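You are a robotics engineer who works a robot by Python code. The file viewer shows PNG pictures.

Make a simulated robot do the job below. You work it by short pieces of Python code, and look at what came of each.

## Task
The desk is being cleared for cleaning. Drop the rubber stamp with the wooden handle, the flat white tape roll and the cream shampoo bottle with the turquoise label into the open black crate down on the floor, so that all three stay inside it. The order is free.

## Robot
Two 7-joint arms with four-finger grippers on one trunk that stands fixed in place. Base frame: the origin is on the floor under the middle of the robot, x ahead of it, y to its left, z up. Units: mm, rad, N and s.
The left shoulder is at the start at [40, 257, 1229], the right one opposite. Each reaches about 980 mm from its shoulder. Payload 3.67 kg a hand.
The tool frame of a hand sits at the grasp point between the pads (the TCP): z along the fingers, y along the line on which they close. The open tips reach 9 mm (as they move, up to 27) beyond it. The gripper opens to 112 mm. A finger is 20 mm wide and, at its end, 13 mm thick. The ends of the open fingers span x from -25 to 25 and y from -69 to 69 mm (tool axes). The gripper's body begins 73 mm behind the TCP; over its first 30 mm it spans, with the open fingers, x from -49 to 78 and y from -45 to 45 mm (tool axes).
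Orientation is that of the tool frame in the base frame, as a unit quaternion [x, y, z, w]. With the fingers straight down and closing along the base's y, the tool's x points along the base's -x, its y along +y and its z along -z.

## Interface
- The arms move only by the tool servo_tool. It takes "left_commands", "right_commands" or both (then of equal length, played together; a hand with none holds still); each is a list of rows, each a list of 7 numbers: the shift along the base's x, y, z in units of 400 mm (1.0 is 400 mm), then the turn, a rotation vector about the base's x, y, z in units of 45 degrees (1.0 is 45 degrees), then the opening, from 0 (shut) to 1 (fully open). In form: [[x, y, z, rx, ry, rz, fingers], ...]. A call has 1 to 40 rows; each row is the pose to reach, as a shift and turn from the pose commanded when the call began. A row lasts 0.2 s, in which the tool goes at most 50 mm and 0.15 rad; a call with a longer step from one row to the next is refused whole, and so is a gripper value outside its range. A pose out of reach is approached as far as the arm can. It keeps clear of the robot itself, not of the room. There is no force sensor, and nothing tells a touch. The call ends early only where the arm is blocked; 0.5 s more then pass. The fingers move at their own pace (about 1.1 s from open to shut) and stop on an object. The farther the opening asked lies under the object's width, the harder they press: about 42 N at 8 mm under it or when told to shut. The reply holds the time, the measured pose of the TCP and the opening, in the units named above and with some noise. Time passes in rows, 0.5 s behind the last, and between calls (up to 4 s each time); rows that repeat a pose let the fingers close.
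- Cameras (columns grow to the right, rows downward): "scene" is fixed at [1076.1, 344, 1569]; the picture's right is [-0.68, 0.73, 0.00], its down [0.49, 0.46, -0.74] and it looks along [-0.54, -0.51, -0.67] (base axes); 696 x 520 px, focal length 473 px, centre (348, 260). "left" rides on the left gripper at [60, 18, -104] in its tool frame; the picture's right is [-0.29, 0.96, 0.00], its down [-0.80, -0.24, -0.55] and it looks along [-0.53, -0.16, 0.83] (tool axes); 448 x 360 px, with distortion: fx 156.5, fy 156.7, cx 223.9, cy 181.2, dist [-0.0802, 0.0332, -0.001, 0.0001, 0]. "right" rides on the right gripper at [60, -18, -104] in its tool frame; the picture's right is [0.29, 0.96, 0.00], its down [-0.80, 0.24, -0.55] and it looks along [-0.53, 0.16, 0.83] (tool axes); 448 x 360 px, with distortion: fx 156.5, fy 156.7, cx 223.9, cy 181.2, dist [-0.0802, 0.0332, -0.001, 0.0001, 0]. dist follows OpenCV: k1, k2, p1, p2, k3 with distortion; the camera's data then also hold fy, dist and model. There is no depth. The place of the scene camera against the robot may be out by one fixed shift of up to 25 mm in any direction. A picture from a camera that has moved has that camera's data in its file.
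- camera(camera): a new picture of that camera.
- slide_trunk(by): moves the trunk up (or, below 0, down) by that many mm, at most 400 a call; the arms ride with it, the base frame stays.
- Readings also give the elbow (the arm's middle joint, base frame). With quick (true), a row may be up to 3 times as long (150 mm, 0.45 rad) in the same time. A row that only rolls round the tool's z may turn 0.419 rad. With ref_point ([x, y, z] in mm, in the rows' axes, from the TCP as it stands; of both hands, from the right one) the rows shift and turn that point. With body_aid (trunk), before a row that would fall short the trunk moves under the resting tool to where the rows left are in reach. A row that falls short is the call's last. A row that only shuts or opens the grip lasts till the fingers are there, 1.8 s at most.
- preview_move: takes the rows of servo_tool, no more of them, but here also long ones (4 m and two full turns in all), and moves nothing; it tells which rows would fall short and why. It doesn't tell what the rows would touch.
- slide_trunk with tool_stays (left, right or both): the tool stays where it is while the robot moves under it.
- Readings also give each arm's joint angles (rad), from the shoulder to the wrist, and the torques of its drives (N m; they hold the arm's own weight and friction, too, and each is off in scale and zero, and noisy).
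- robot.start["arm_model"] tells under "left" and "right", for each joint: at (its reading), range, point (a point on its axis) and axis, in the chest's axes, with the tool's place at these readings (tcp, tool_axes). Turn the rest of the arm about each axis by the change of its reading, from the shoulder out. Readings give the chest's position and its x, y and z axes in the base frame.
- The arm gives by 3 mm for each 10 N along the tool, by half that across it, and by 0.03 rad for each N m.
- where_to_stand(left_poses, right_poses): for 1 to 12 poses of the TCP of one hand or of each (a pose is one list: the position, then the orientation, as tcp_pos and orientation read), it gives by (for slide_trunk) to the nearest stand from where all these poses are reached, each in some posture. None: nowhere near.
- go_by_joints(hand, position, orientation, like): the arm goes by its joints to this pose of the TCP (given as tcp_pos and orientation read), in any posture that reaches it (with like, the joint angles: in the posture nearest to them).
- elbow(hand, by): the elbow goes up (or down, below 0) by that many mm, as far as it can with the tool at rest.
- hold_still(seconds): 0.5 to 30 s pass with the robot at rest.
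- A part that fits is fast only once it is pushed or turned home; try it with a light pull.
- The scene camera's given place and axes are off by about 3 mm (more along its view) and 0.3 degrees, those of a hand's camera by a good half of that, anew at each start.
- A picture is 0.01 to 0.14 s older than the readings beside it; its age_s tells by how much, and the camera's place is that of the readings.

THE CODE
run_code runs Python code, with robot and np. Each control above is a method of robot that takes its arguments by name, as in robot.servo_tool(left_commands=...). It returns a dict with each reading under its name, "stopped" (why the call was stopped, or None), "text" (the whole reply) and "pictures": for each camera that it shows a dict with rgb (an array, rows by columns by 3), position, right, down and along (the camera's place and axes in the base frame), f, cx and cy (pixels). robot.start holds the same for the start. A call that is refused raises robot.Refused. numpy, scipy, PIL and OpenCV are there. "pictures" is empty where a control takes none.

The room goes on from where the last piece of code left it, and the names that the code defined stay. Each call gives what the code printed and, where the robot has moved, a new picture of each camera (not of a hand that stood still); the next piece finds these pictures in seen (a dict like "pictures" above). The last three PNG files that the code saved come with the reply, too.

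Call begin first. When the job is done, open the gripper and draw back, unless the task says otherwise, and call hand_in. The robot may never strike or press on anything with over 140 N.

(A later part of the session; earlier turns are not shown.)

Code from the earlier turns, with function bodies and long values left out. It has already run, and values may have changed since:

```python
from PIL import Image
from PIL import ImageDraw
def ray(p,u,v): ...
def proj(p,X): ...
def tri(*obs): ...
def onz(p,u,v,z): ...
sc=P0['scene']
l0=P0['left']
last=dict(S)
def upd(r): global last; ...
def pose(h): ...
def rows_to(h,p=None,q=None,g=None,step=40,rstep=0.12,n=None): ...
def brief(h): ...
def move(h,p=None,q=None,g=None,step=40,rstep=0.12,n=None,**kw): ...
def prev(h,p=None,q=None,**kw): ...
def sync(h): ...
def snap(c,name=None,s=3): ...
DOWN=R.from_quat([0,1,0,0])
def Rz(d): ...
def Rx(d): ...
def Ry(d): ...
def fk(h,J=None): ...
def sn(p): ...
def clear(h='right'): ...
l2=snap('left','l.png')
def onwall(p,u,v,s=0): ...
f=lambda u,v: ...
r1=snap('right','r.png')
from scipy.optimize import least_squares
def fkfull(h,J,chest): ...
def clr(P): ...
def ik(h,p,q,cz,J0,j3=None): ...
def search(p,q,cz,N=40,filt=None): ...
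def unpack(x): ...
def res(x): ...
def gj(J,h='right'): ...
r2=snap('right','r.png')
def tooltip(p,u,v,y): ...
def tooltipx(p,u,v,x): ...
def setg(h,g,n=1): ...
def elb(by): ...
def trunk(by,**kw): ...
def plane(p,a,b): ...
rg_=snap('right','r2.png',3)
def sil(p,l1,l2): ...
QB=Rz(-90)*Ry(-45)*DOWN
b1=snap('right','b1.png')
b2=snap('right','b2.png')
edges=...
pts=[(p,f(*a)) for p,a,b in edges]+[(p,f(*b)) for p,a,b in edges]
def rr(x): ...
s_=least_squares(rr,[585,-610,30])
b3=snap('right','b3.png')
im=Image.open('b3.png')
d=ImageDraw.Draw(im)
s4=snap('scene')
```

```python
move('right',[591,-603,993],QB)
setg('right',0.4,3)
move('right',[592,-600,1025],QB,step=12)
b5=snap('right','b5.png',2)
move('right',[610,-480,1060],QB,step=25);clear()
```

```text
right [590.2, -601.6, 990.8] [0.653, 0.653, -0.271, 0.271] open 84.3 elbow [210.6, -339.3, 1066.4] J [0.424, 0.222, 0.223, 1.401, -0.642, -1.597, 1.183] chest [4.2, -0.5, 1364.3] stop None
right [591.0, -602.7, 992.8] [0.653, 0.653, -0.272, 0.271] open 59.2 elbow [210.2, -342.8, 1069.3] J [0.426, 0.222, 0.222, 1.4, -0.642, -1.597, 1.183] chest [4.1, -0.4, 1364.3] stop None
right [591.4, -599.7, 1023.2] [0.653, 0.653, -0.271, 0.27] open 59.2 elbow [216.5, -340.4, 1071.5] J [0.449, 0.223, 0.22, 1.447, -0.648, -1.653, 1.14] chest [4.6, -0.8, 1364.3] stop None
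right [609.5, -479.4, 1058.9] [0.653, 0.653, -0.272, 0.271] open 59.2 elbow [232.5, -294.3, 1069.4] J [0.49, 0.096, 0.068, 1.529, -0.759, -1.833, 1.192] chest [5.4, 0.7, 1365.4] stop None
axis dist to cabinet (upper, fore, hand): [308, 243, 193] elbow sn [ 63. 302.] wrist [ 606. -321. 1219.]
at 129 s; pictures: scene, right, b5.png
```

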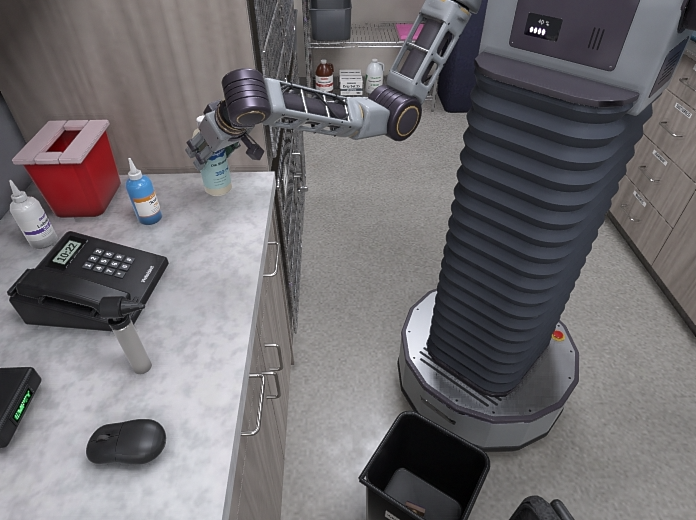

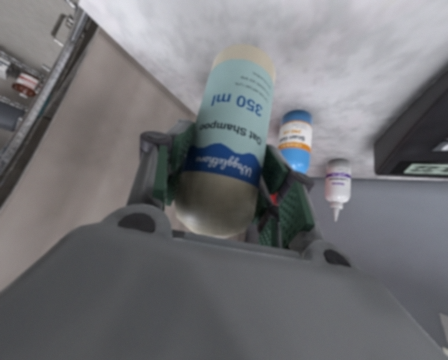

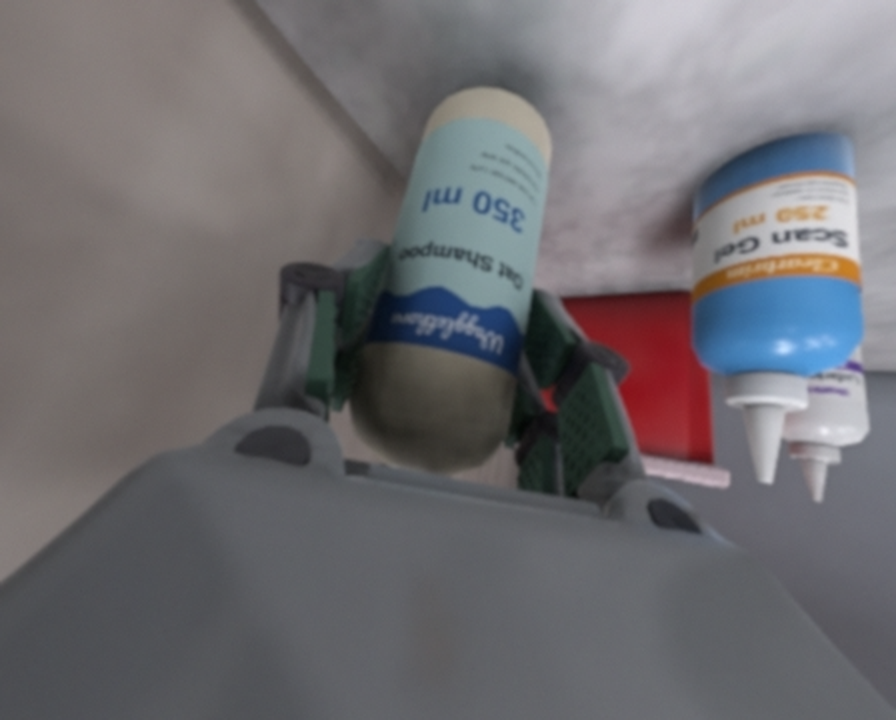

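```python
data=[([587.2,-603.5,992.8],QB,(231.6,156)),([609.5,-479.4,1058.9],QB,(255,153)),([640.1,-380.3,1068.6],QB,(277,171)),([696.1,-355.3,999.8],Rz(-8)*DOWN,(234,146)),([634.8,-408.9,1030],DOWN,(235,110))]
scc=dict(sc);scc['position']=sc['position']+np.array([0,12,-3])
print(proj(scc,[708,-458,910.5]),proj(sc,[708,-458,910.5]),proj(scc,[587,-609,1062]))
s_=least_squares(lambda x:np.concatenate([proj(scc,np.array(p)+q.apply(x))-uv for p,q,uv in data]),[60,0,-104]);print(s_.x,s_.fun.round(1))
move('right',[640,-330,1065],QB,step=30);clear()
prev('right',[660,-150,1040],Rz(-20)*Ry(-40)*DOWN)
```

```text
[192.93358033 231.88905738] [196.29557409 235.25799793] [186.70007073 128.72531355]
[  65.18333815  -16.86716436 -127.69048558] [ 0.1  0.9  0.3 -0.1 -1.1  2.  -2.2 -1.1 -0.4  0.1]
right [641.1, -327.5, 1064.6] [0.653, 0.653, -0.271, 0.271] open 59.2 elbow [257.1, -193.3, 1092.3] J [0.579, -0.175, -0.01, 1.4, -0.991, -1.887, 1.302] chest [6.4, 1.8, 1364.8] stop None
axis dist to cabinet (upper, fore, hand): [384, 364, 321] elbow sn [150. 354.] wrist [ 637. -170. 1224.]
every row is in reach
at 131 s; pictures: scene, right
```

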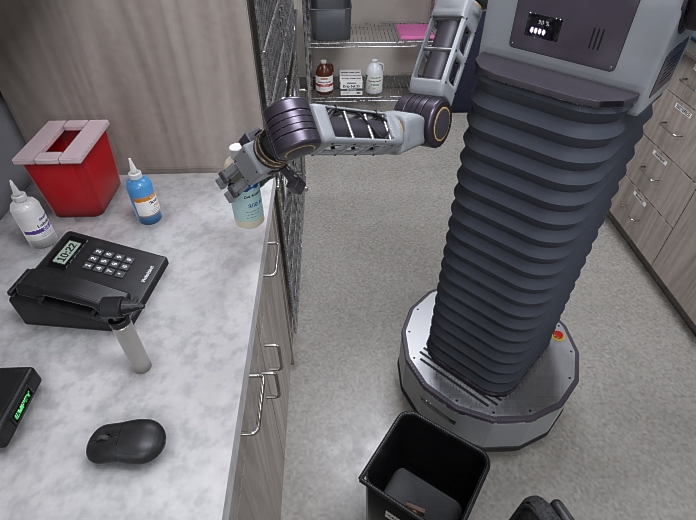

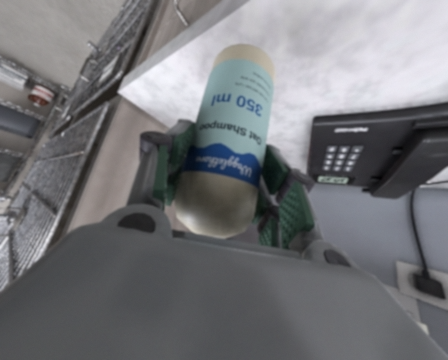

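```python
move('right',[660,-150,1040],Rz(-20)*Ry(-40)*DOWN,step=30,rstep=0.09);clear()
QC=Rz(55)*Ry(-15)*DOWN
prev('right',[541,131,930],QC,step=30,rstep=0.09)
```

```text
right [658.7, -148.5, 1038.3] [0.164, 0.925, -0.06, 0.339] open 59.2 elbow [177.0, -213.9, 1041.1] J [0.305, -0.094, -0.298, 1.768, -0.407, -1.503, 0.569] chest [5.9, 2.0, 1364.8] stop None
axis dist to cabinet (upper, fore, hand): [406, 391, 463] elbow sn [ 78. 399.] wrist [ 522.  -98. 1211.]
every row is in reach
at 134 s; pictures: scene, right
```

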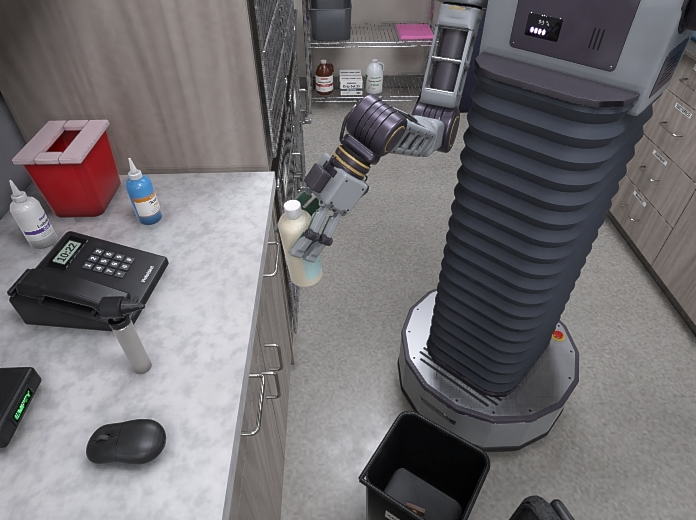

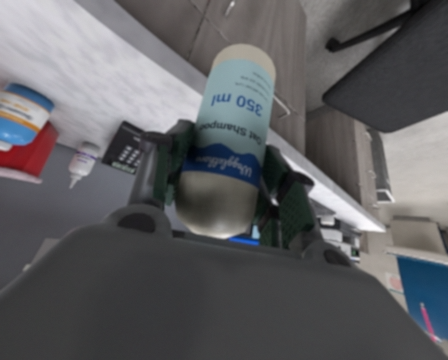

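```python
move('right',[541,131,950],QC,step=30,rstep=0.09)
elb(130);sync('right')
move('right',[541,131,980],QC)
trunk(-250)
trunk(886-last['chest position'][2])
c1=snap('right','c1.png')
prev('right',[541,131,180],QC,step=20)
```

```text
right [538.9, 130.7, 948.7] [-0.455, 0.881, 0.059, 0.115] open 59.2 elbow [215.1, -181.8, 1066.9] J [0.464, -0.159, -0.7, 1.445, 0.241, -1.637, -0.188] chest [6.1, 3.9, 1362.7] stop None
right [539.2, 130.7, 948.3] [-0.458, 0.879, 0.061, 0.115] open 59.2 elbow [351.2, -286.7, 1201.5] J [1.073, 0.178, -1.464, 1.442, 1.009, -1.264, 0.3] chest [5.4, 2.2, 1364.1] stop None
[]
right [543.2, 131.8, 980.1] [-0.458, 0.879, 0.061, 0.115] open 59.2 elbow [356.7, -289.3, 1212.7] J [1.105, 0.182, -1.431, 1.473, 1.033, -1.316, 0.305] chest [5.1, 2.2, 1364.0] stop None
right [542.7, 131.2, 731.6] [-0.458, 0.879, 0.061, 0.115] open 59.2 elbow [357.8, -287.7, 965.3] J [1.115, 0.183, -1.443, 1.471, 1.042, -1.307, 0.311] chest [4.5, 2.9, 1115.9] stop None
[369.8, 380.3, 1106.0] [-235.0, 279.0] []
right [540.7, 132.9, 501.5] [-0.458, 0.879, 0.061, 0.115] open 59.2 elbow [358.3, -287.4, 735.9] J [1.114, 0.182, -1.443, 1.468, 1.042, -1.307, 0.309] chest [4.1, 3.9, 885.7] stop None
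[369.7, 380.7, 875.8] [-5.0, 509.0] []
right hand would fall short: row 16, 17 (row 16: the arm would meet the robot's body; short by 6.0 mm and 0.0 rad; no clear posture reaches the last pose from here; with body_aid the robot looks for a place from which the rows are in reach)
at 148 s; pictures: scene, right, left, c1.png
```

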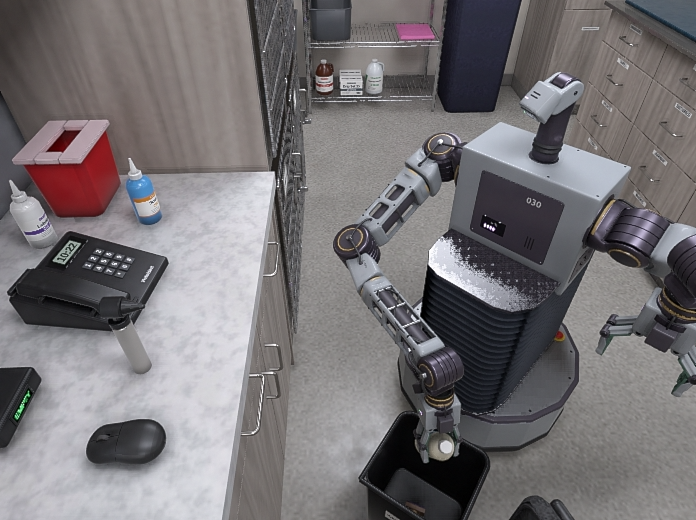

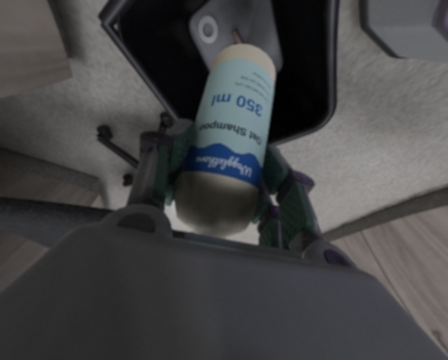

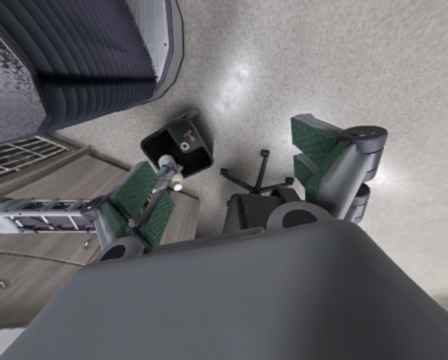

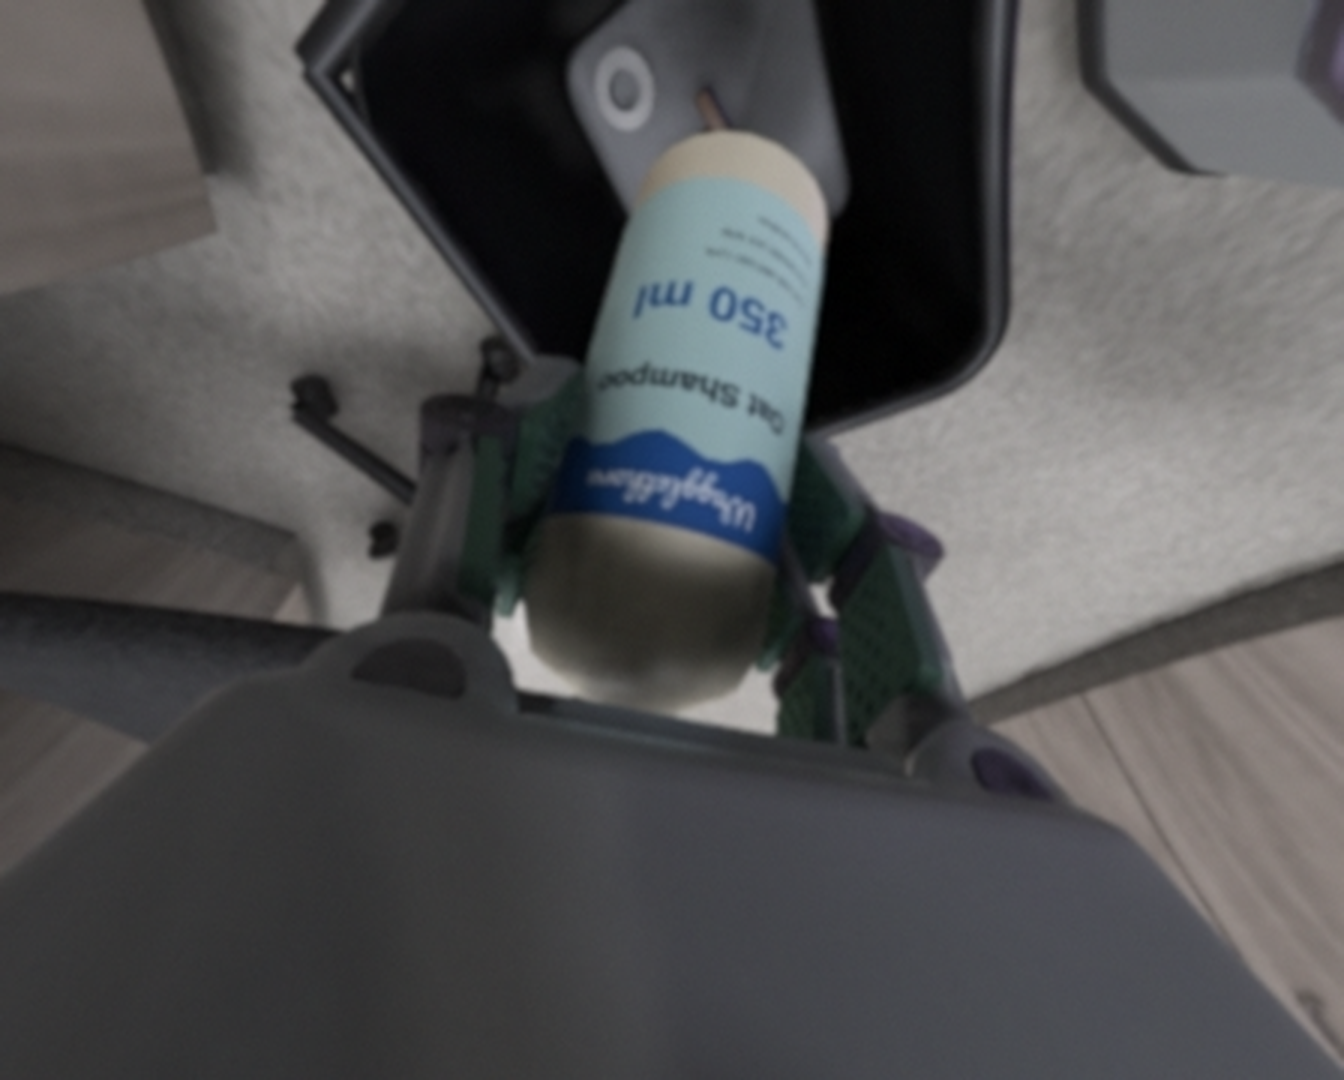

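```python
eu=np.array([np.cos(np.radians(10)),np.sin(np.radians(10))]);ev=np.array([-eu[1],eu[0]])
uv=lambda p:np.array([(p[:2]-[527,111])@eu,(p[:2]-[527,111])@ev]).round()
print([uv(onz(c1,*f(*a),325)) for a in [(982,100),(978,300),(375,125),(530,335),(850,412)]],[uv(onz(rg_,*f(*a),325)) for a in [(430,200),(425,380),(850,115)]])
T=np.array([541,131,215.])
for n,pt in dict(cam1=(84,-35,-104),cam2=(84,0,-104),cam3=(84,-35,-145),cam4=(84,0,-145),b1=(78,45,-73),b2=(78,-45,-73),b3=(-49,45,-73),b4=(-49,-45,-73),k1=(-27,70,-15),k2=(27,-70,-15),k3=(-27,-70,-15),k4=(27,70,-15),bot=(92,0,55),cap=(-60,0,-35)).items():
    X=T+QC.apply(pt);print(n,uv(X),round(X[2]))
```

```text
[array([-116.,    9.]), array([-111.,   91.]), array([ 115., -107.]), array([116.,  -1.]), array([-35., 130.])] [array([ -45., -120.]), array([  32., -120.]), array([-120.,   37.])]
cam1 [-34. -84.] 294
cam2 [-59. -59.] 294
cam3 [-42. -91.] 333
cam4 [-67. -67.] 333
b1 [-81. -18.] 265
b2 [-18. -81.] 265
b3 [ 6. 69.] 298
b4 [69.  6.] 298
k1 [-17.  82.] 236
k2 [ 46. -53.] 223
k3 [ 82. -17.] 236
k4 [-53.  46.] 223
bot [-36. -36.] 138
cap [52. 52.] 264
at 148 s; pictures: none, as the robot has not moved
```

```python
move('right',[542,133,340],QC,step=25)
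move('right',[542,133,215],QC,step=18)
c2=snap('right','c2.png',2)
s5=snap('scene');Image.fromarray(s5['rgb'][370:520,330:530]).resize((1000,750),Image.LANCZOS).save('s.png')
```

```text
right [543.2, 131.9, 340.1] [-0.455, 0.881, 0.059, 0.115] open 59.2 elbow [326.2, -251.4, 674.3] J [0.944, 0.075, -1.545, 1.152, 0.934, -1.052, 0.215] chest [2.6, 1.8, 881.9] stop None
right [544.8, 134.1, 214.4] [-0.456, 0.88, 0.059, 0.116] open 59.2 elbow [282.8, -164.9, 646.5] J [0.794, -0.169, -1.55, 0.59, 0.97, -0.784, -0.042] chest [3.0, 1.6, 884.8] stop None
at 152 s; pictures: scene, right, c2.png, s.png
```

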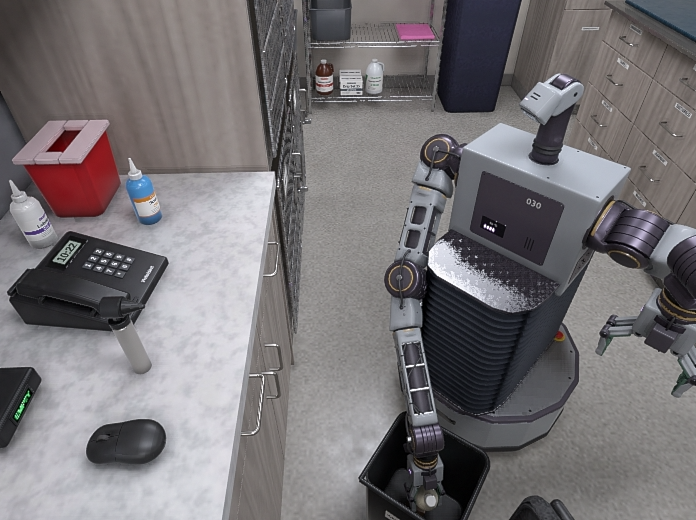

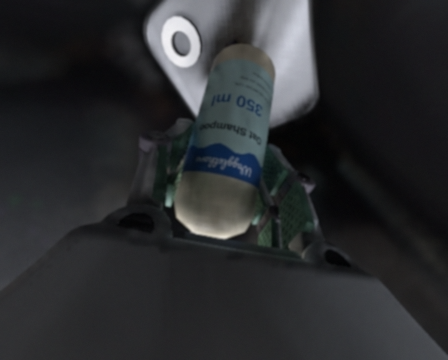

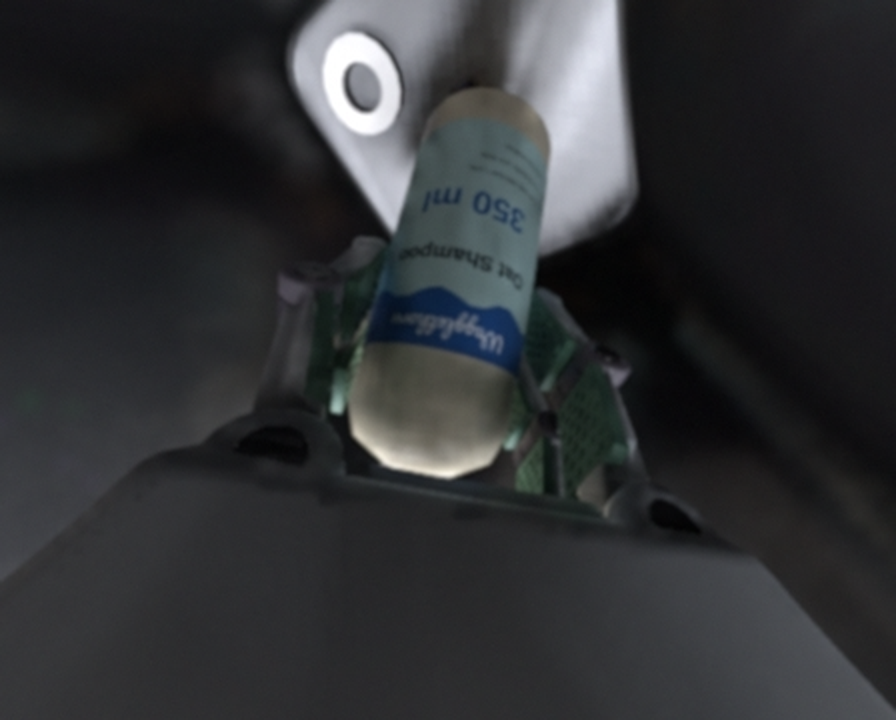

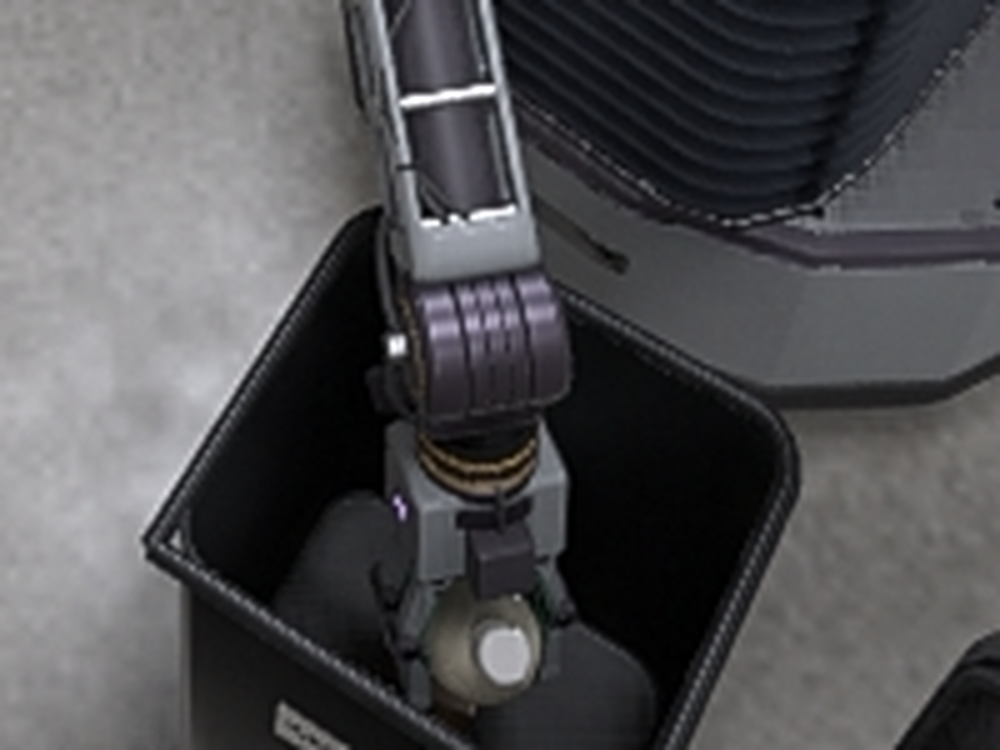

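```python
setg('right',0.72,4)
upd(robot.hold_still(seconds=1))
c3=snap('right','c3.png',2)
move('right',[542,133,470],QC,step=25)
move('right',[545,115,490],Rz(10)*DOWN,g=1.0)
c4=snap('right','c4.png',3)
```

```text
right [544.7, 134.1, 214.5] [-0.456, 0.88, 0.06, 0.115] open 80.8 elbow [281.5, -162.8, 647.7] J [0.794, -0.173, -1.548, 0.585, 0.972, -0.784, -0.045] chest [2.7, 1.6, 884.8] stop None
right [544.9, 133.6, 469.9] [-0.455, 0.881, 0.059, 0.116] open 80.8 elbow [352.2, -281.6, 719.8] J [1.079, 0.161, -1.457, 1.415, 1.005, -1.271, 0.297] chest [2.9, 1.3, 884.8] stop None
right [546.5, 114.8, 488.6] [-0.084, 0.996, -0.003, 0.001] open 112.0 elbow [354.7, -237.0, 729.9] J [1.094, 0.04, -1.372, 1.243, 1.056, -1.574, 0.986] chest [3.0, 1.5, 884.8] stop None
at 159 s; pictures: scene, right, c3.png, c4.png
```

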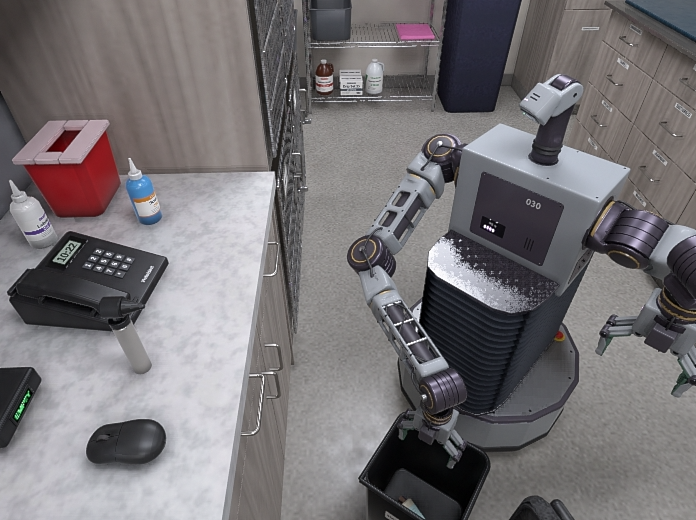

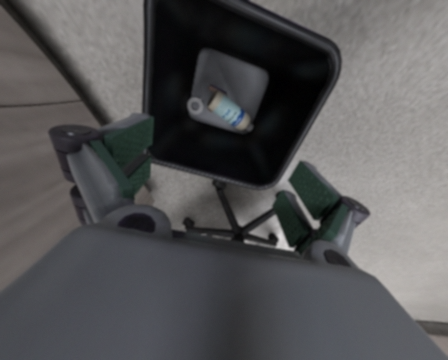

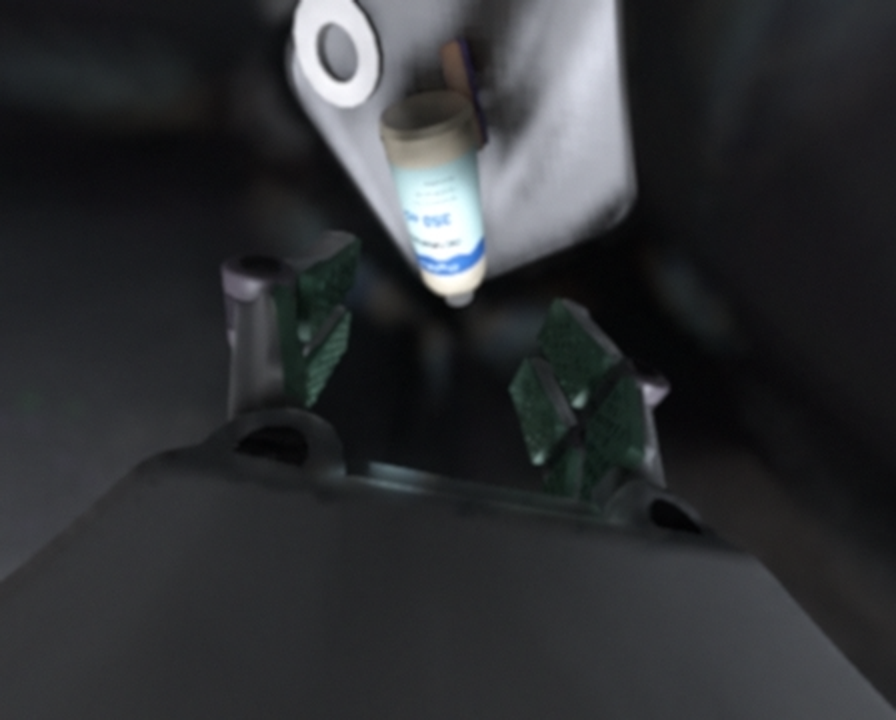

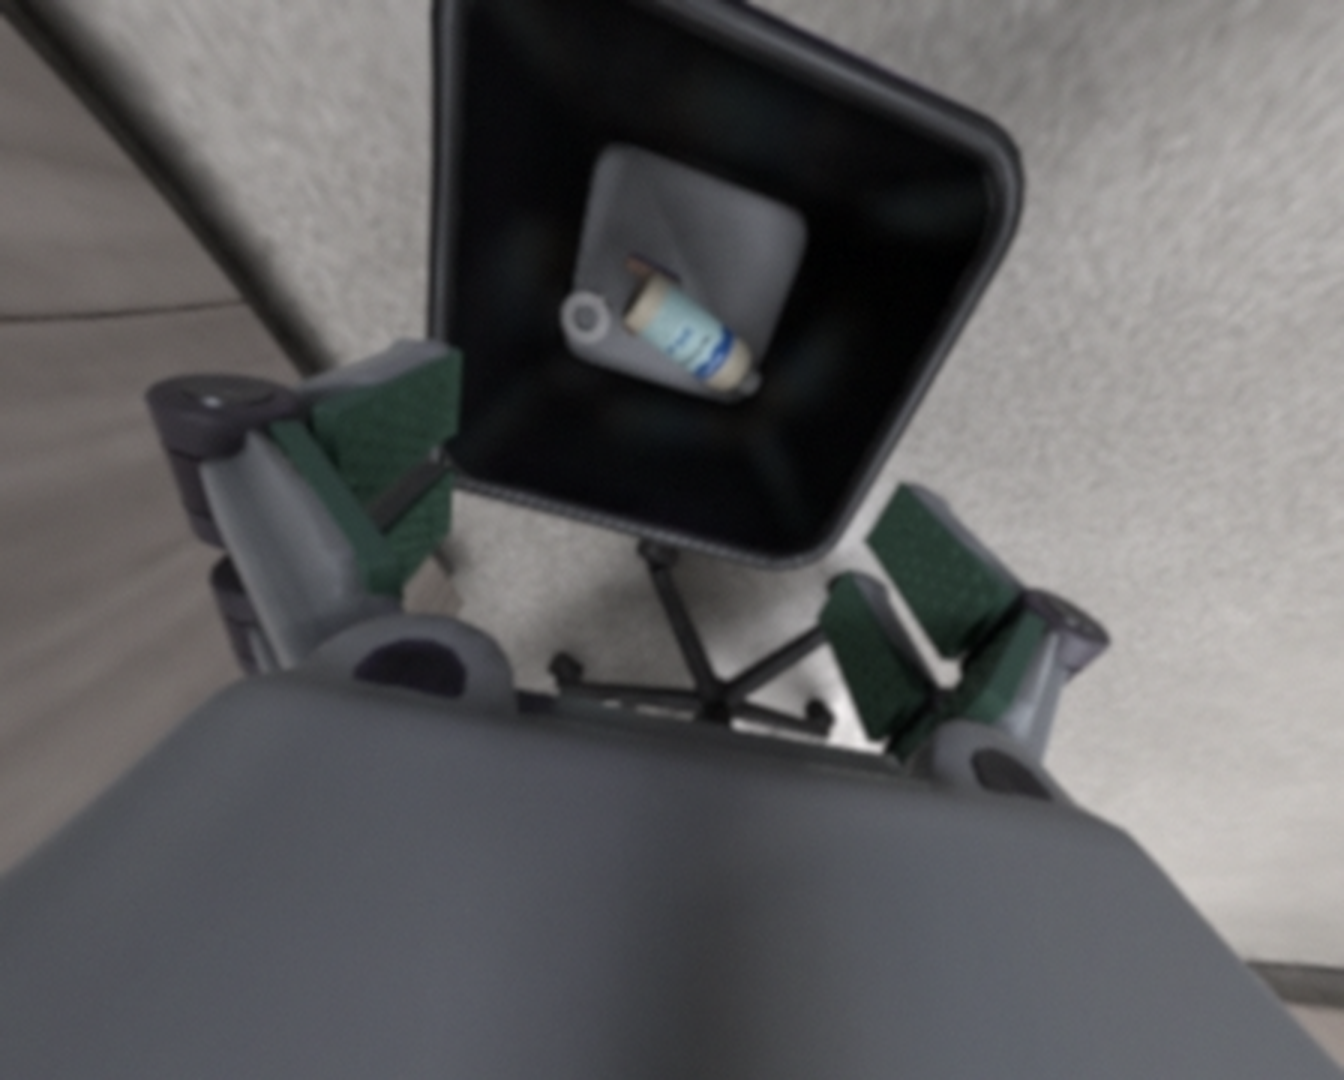

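```python
X,e=tri((c3,338/2,52/2),(c4,*f(585,318)));print('tape',X,e,uv(X))
X,e=tri((c2,361/2,86/2),(rg_,*f(594,341)));print('tape before',X,e,uv(X))
upd(robot.hold_still(seconds=3))
move('right',[535,111,410],Rz(10)*DOWN)
c5=snap('right')
Image.fromarray(np.clip((c5['rgb'][30:170,150:310]/255.)**0.7*255,0,255).astype('uint8')).resize((1120,980),Image.BICUBIC).save('c5.png')
```

```text
tape [597.9  31.7  31.6] [0.7, 0.7] [ 56. -90.]
tape before [590.   51.5  39.7] [0.1, 0.1] [ 52. -70.]
right [537.9, 111.6, 408.2] [-0.085, 0.996, -0.004, 0.0] open 112.0 elbow [338.5, -234.1, 696.8] J [0.997, 0.019, -1.421, 1.15, 0.984, -1.456, 0.951] chest [3.0, 1.5, 884.8] stop None
at 163 s; pictures: scene, right, c5.png
```

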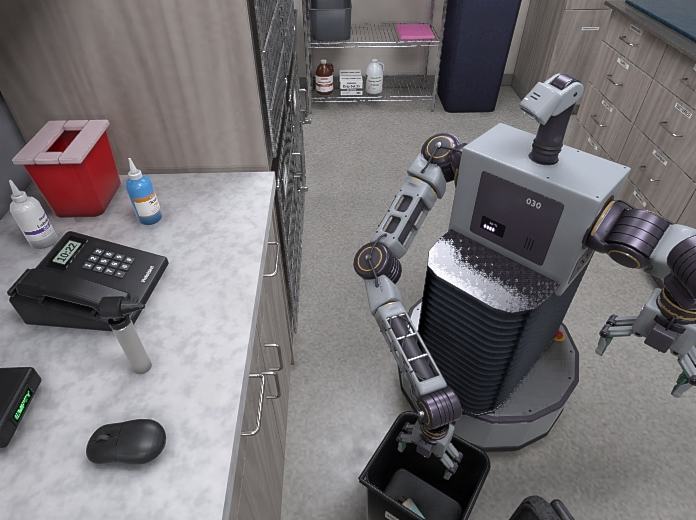

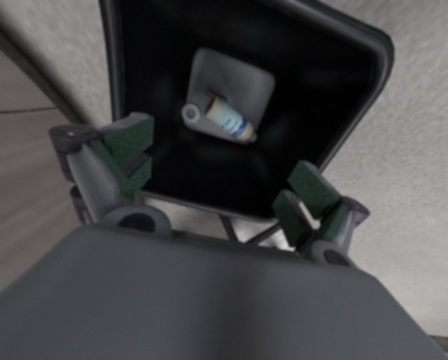

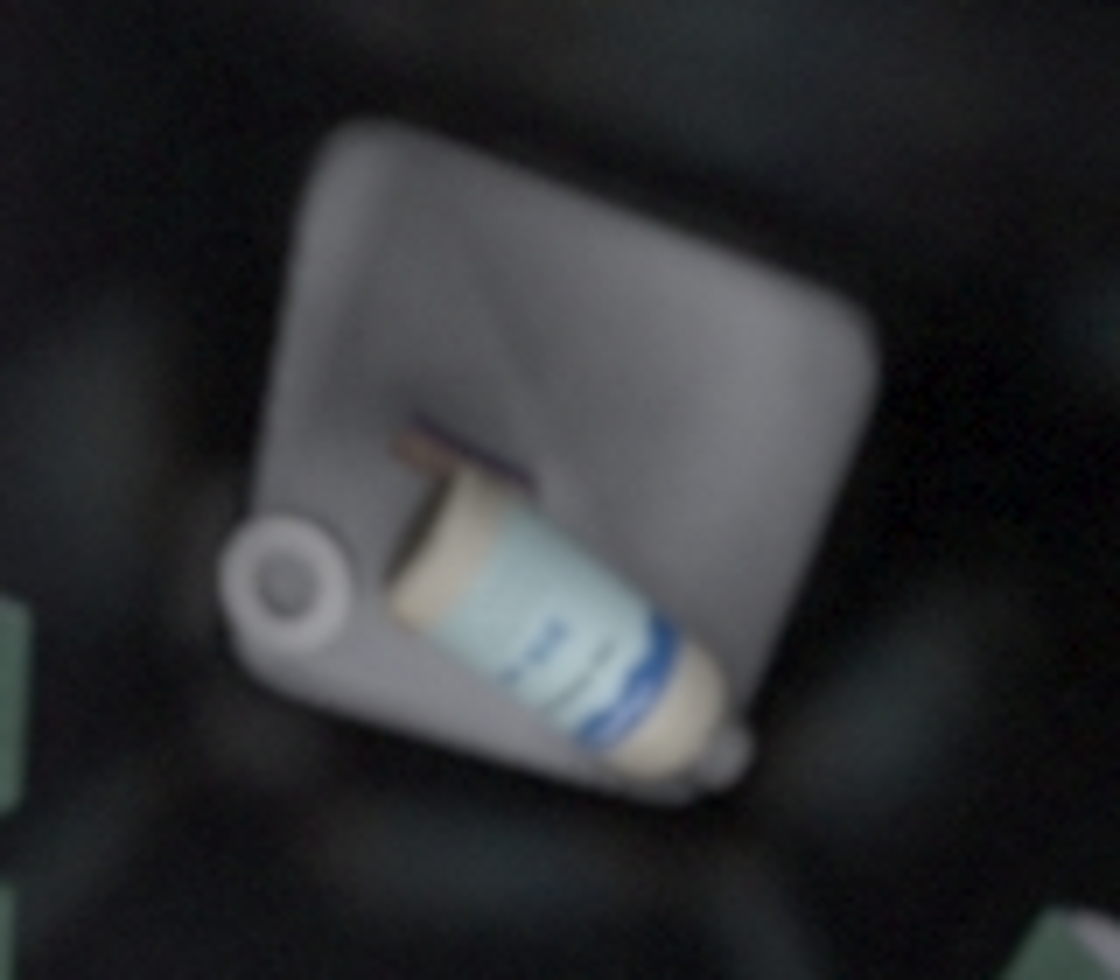

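```python
move('right',[535,100,520],Rz(10)*DOWN)
trunk(340)
se=snap('scene')
Image.fromarray(np.hstack([sc['rgb'],se['rgb']])).save('cmp.png')
dd=np.abs(sc['rgb'].astype(int)-se['rgb'].astype(int)).max(2)
Image.fromarray(np.clip(dd*3,0,255).astype('uint8')).save('d.png')
```

```text
right [538.4, 100.4, 520.8] [-0.085, 0.996, -0.004, 0.002] open 112.0 elbow [356.8, -261.8, 734.5] J [1.101, 0.099, -1.333, 1.363, 1.065, -1.641, 1.019] chest [2.9, 1.4, 884.9] stop None
right [538.2, 100.7, 857.4] [-0.085, 0.996, -0.004, 0.002] open 112.0 elbow [359.1, -263.0, 1075.1] J [1.108, 0.103, -1.346, 1.365, 1.075, -1.634, 1.023] chest [4.6, 1.6, 1223.1] stop None
[369.4, 380.9, 1211.9] [-345.0, 169.0] []
at 169 s; pictures: scene, right, left, cmp.png, d.png
```

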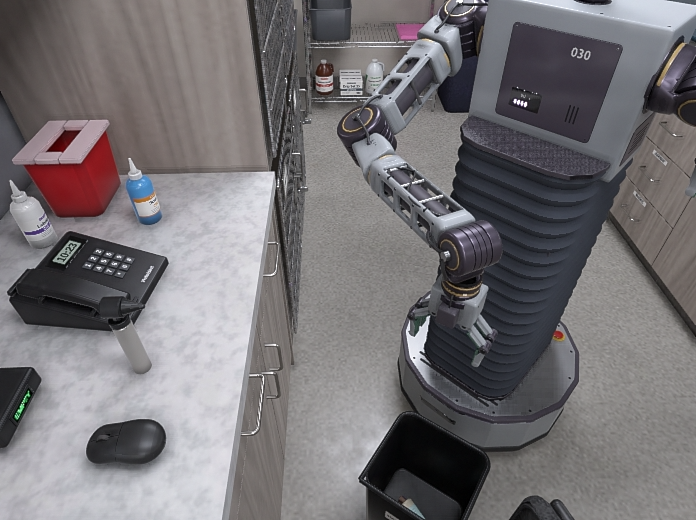

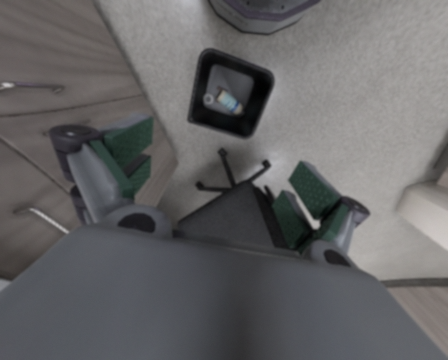

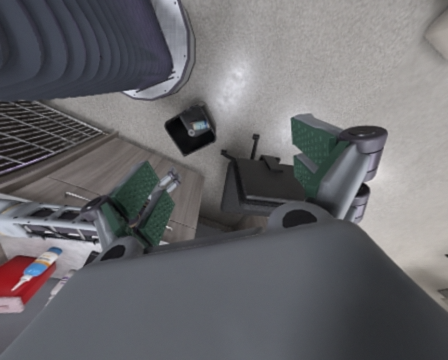

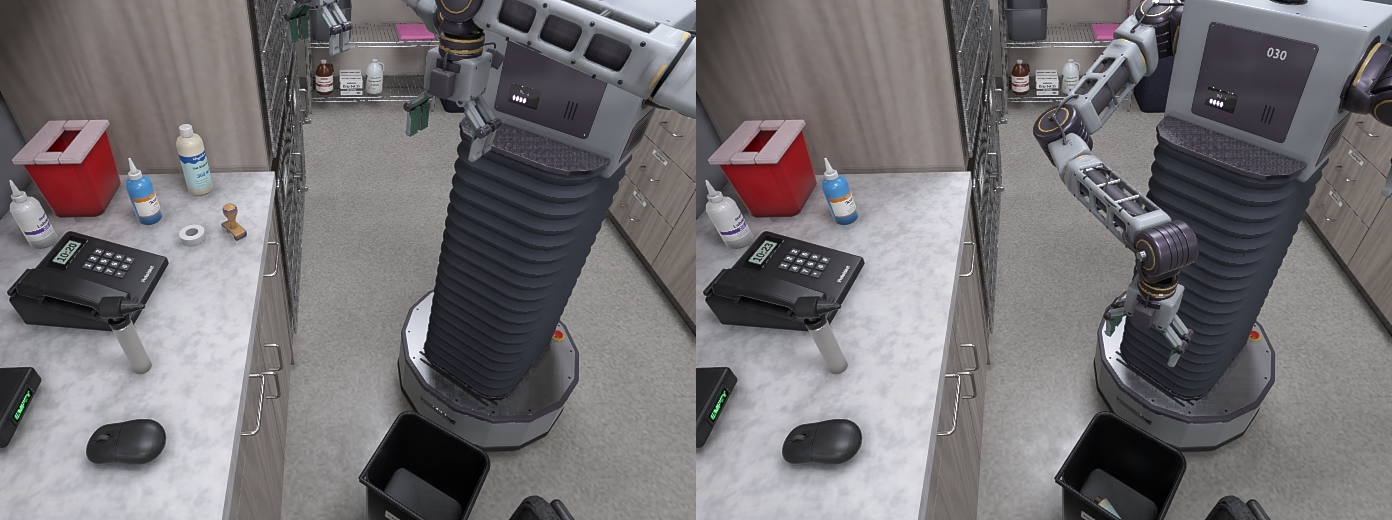

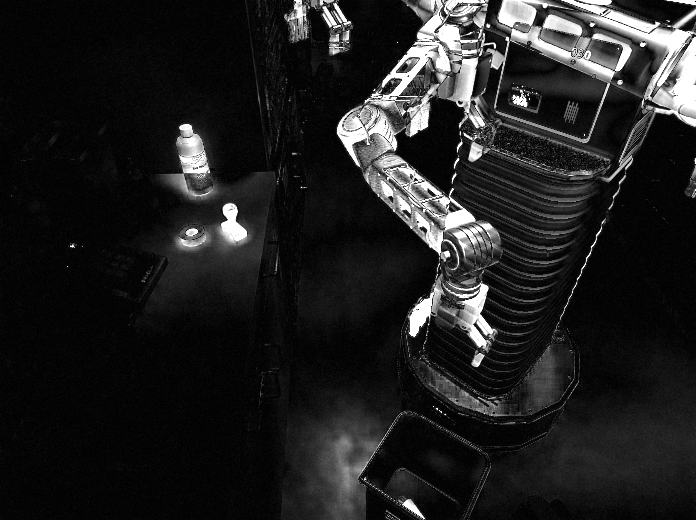

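Request:
hand_in()

```text
Handed in.
```

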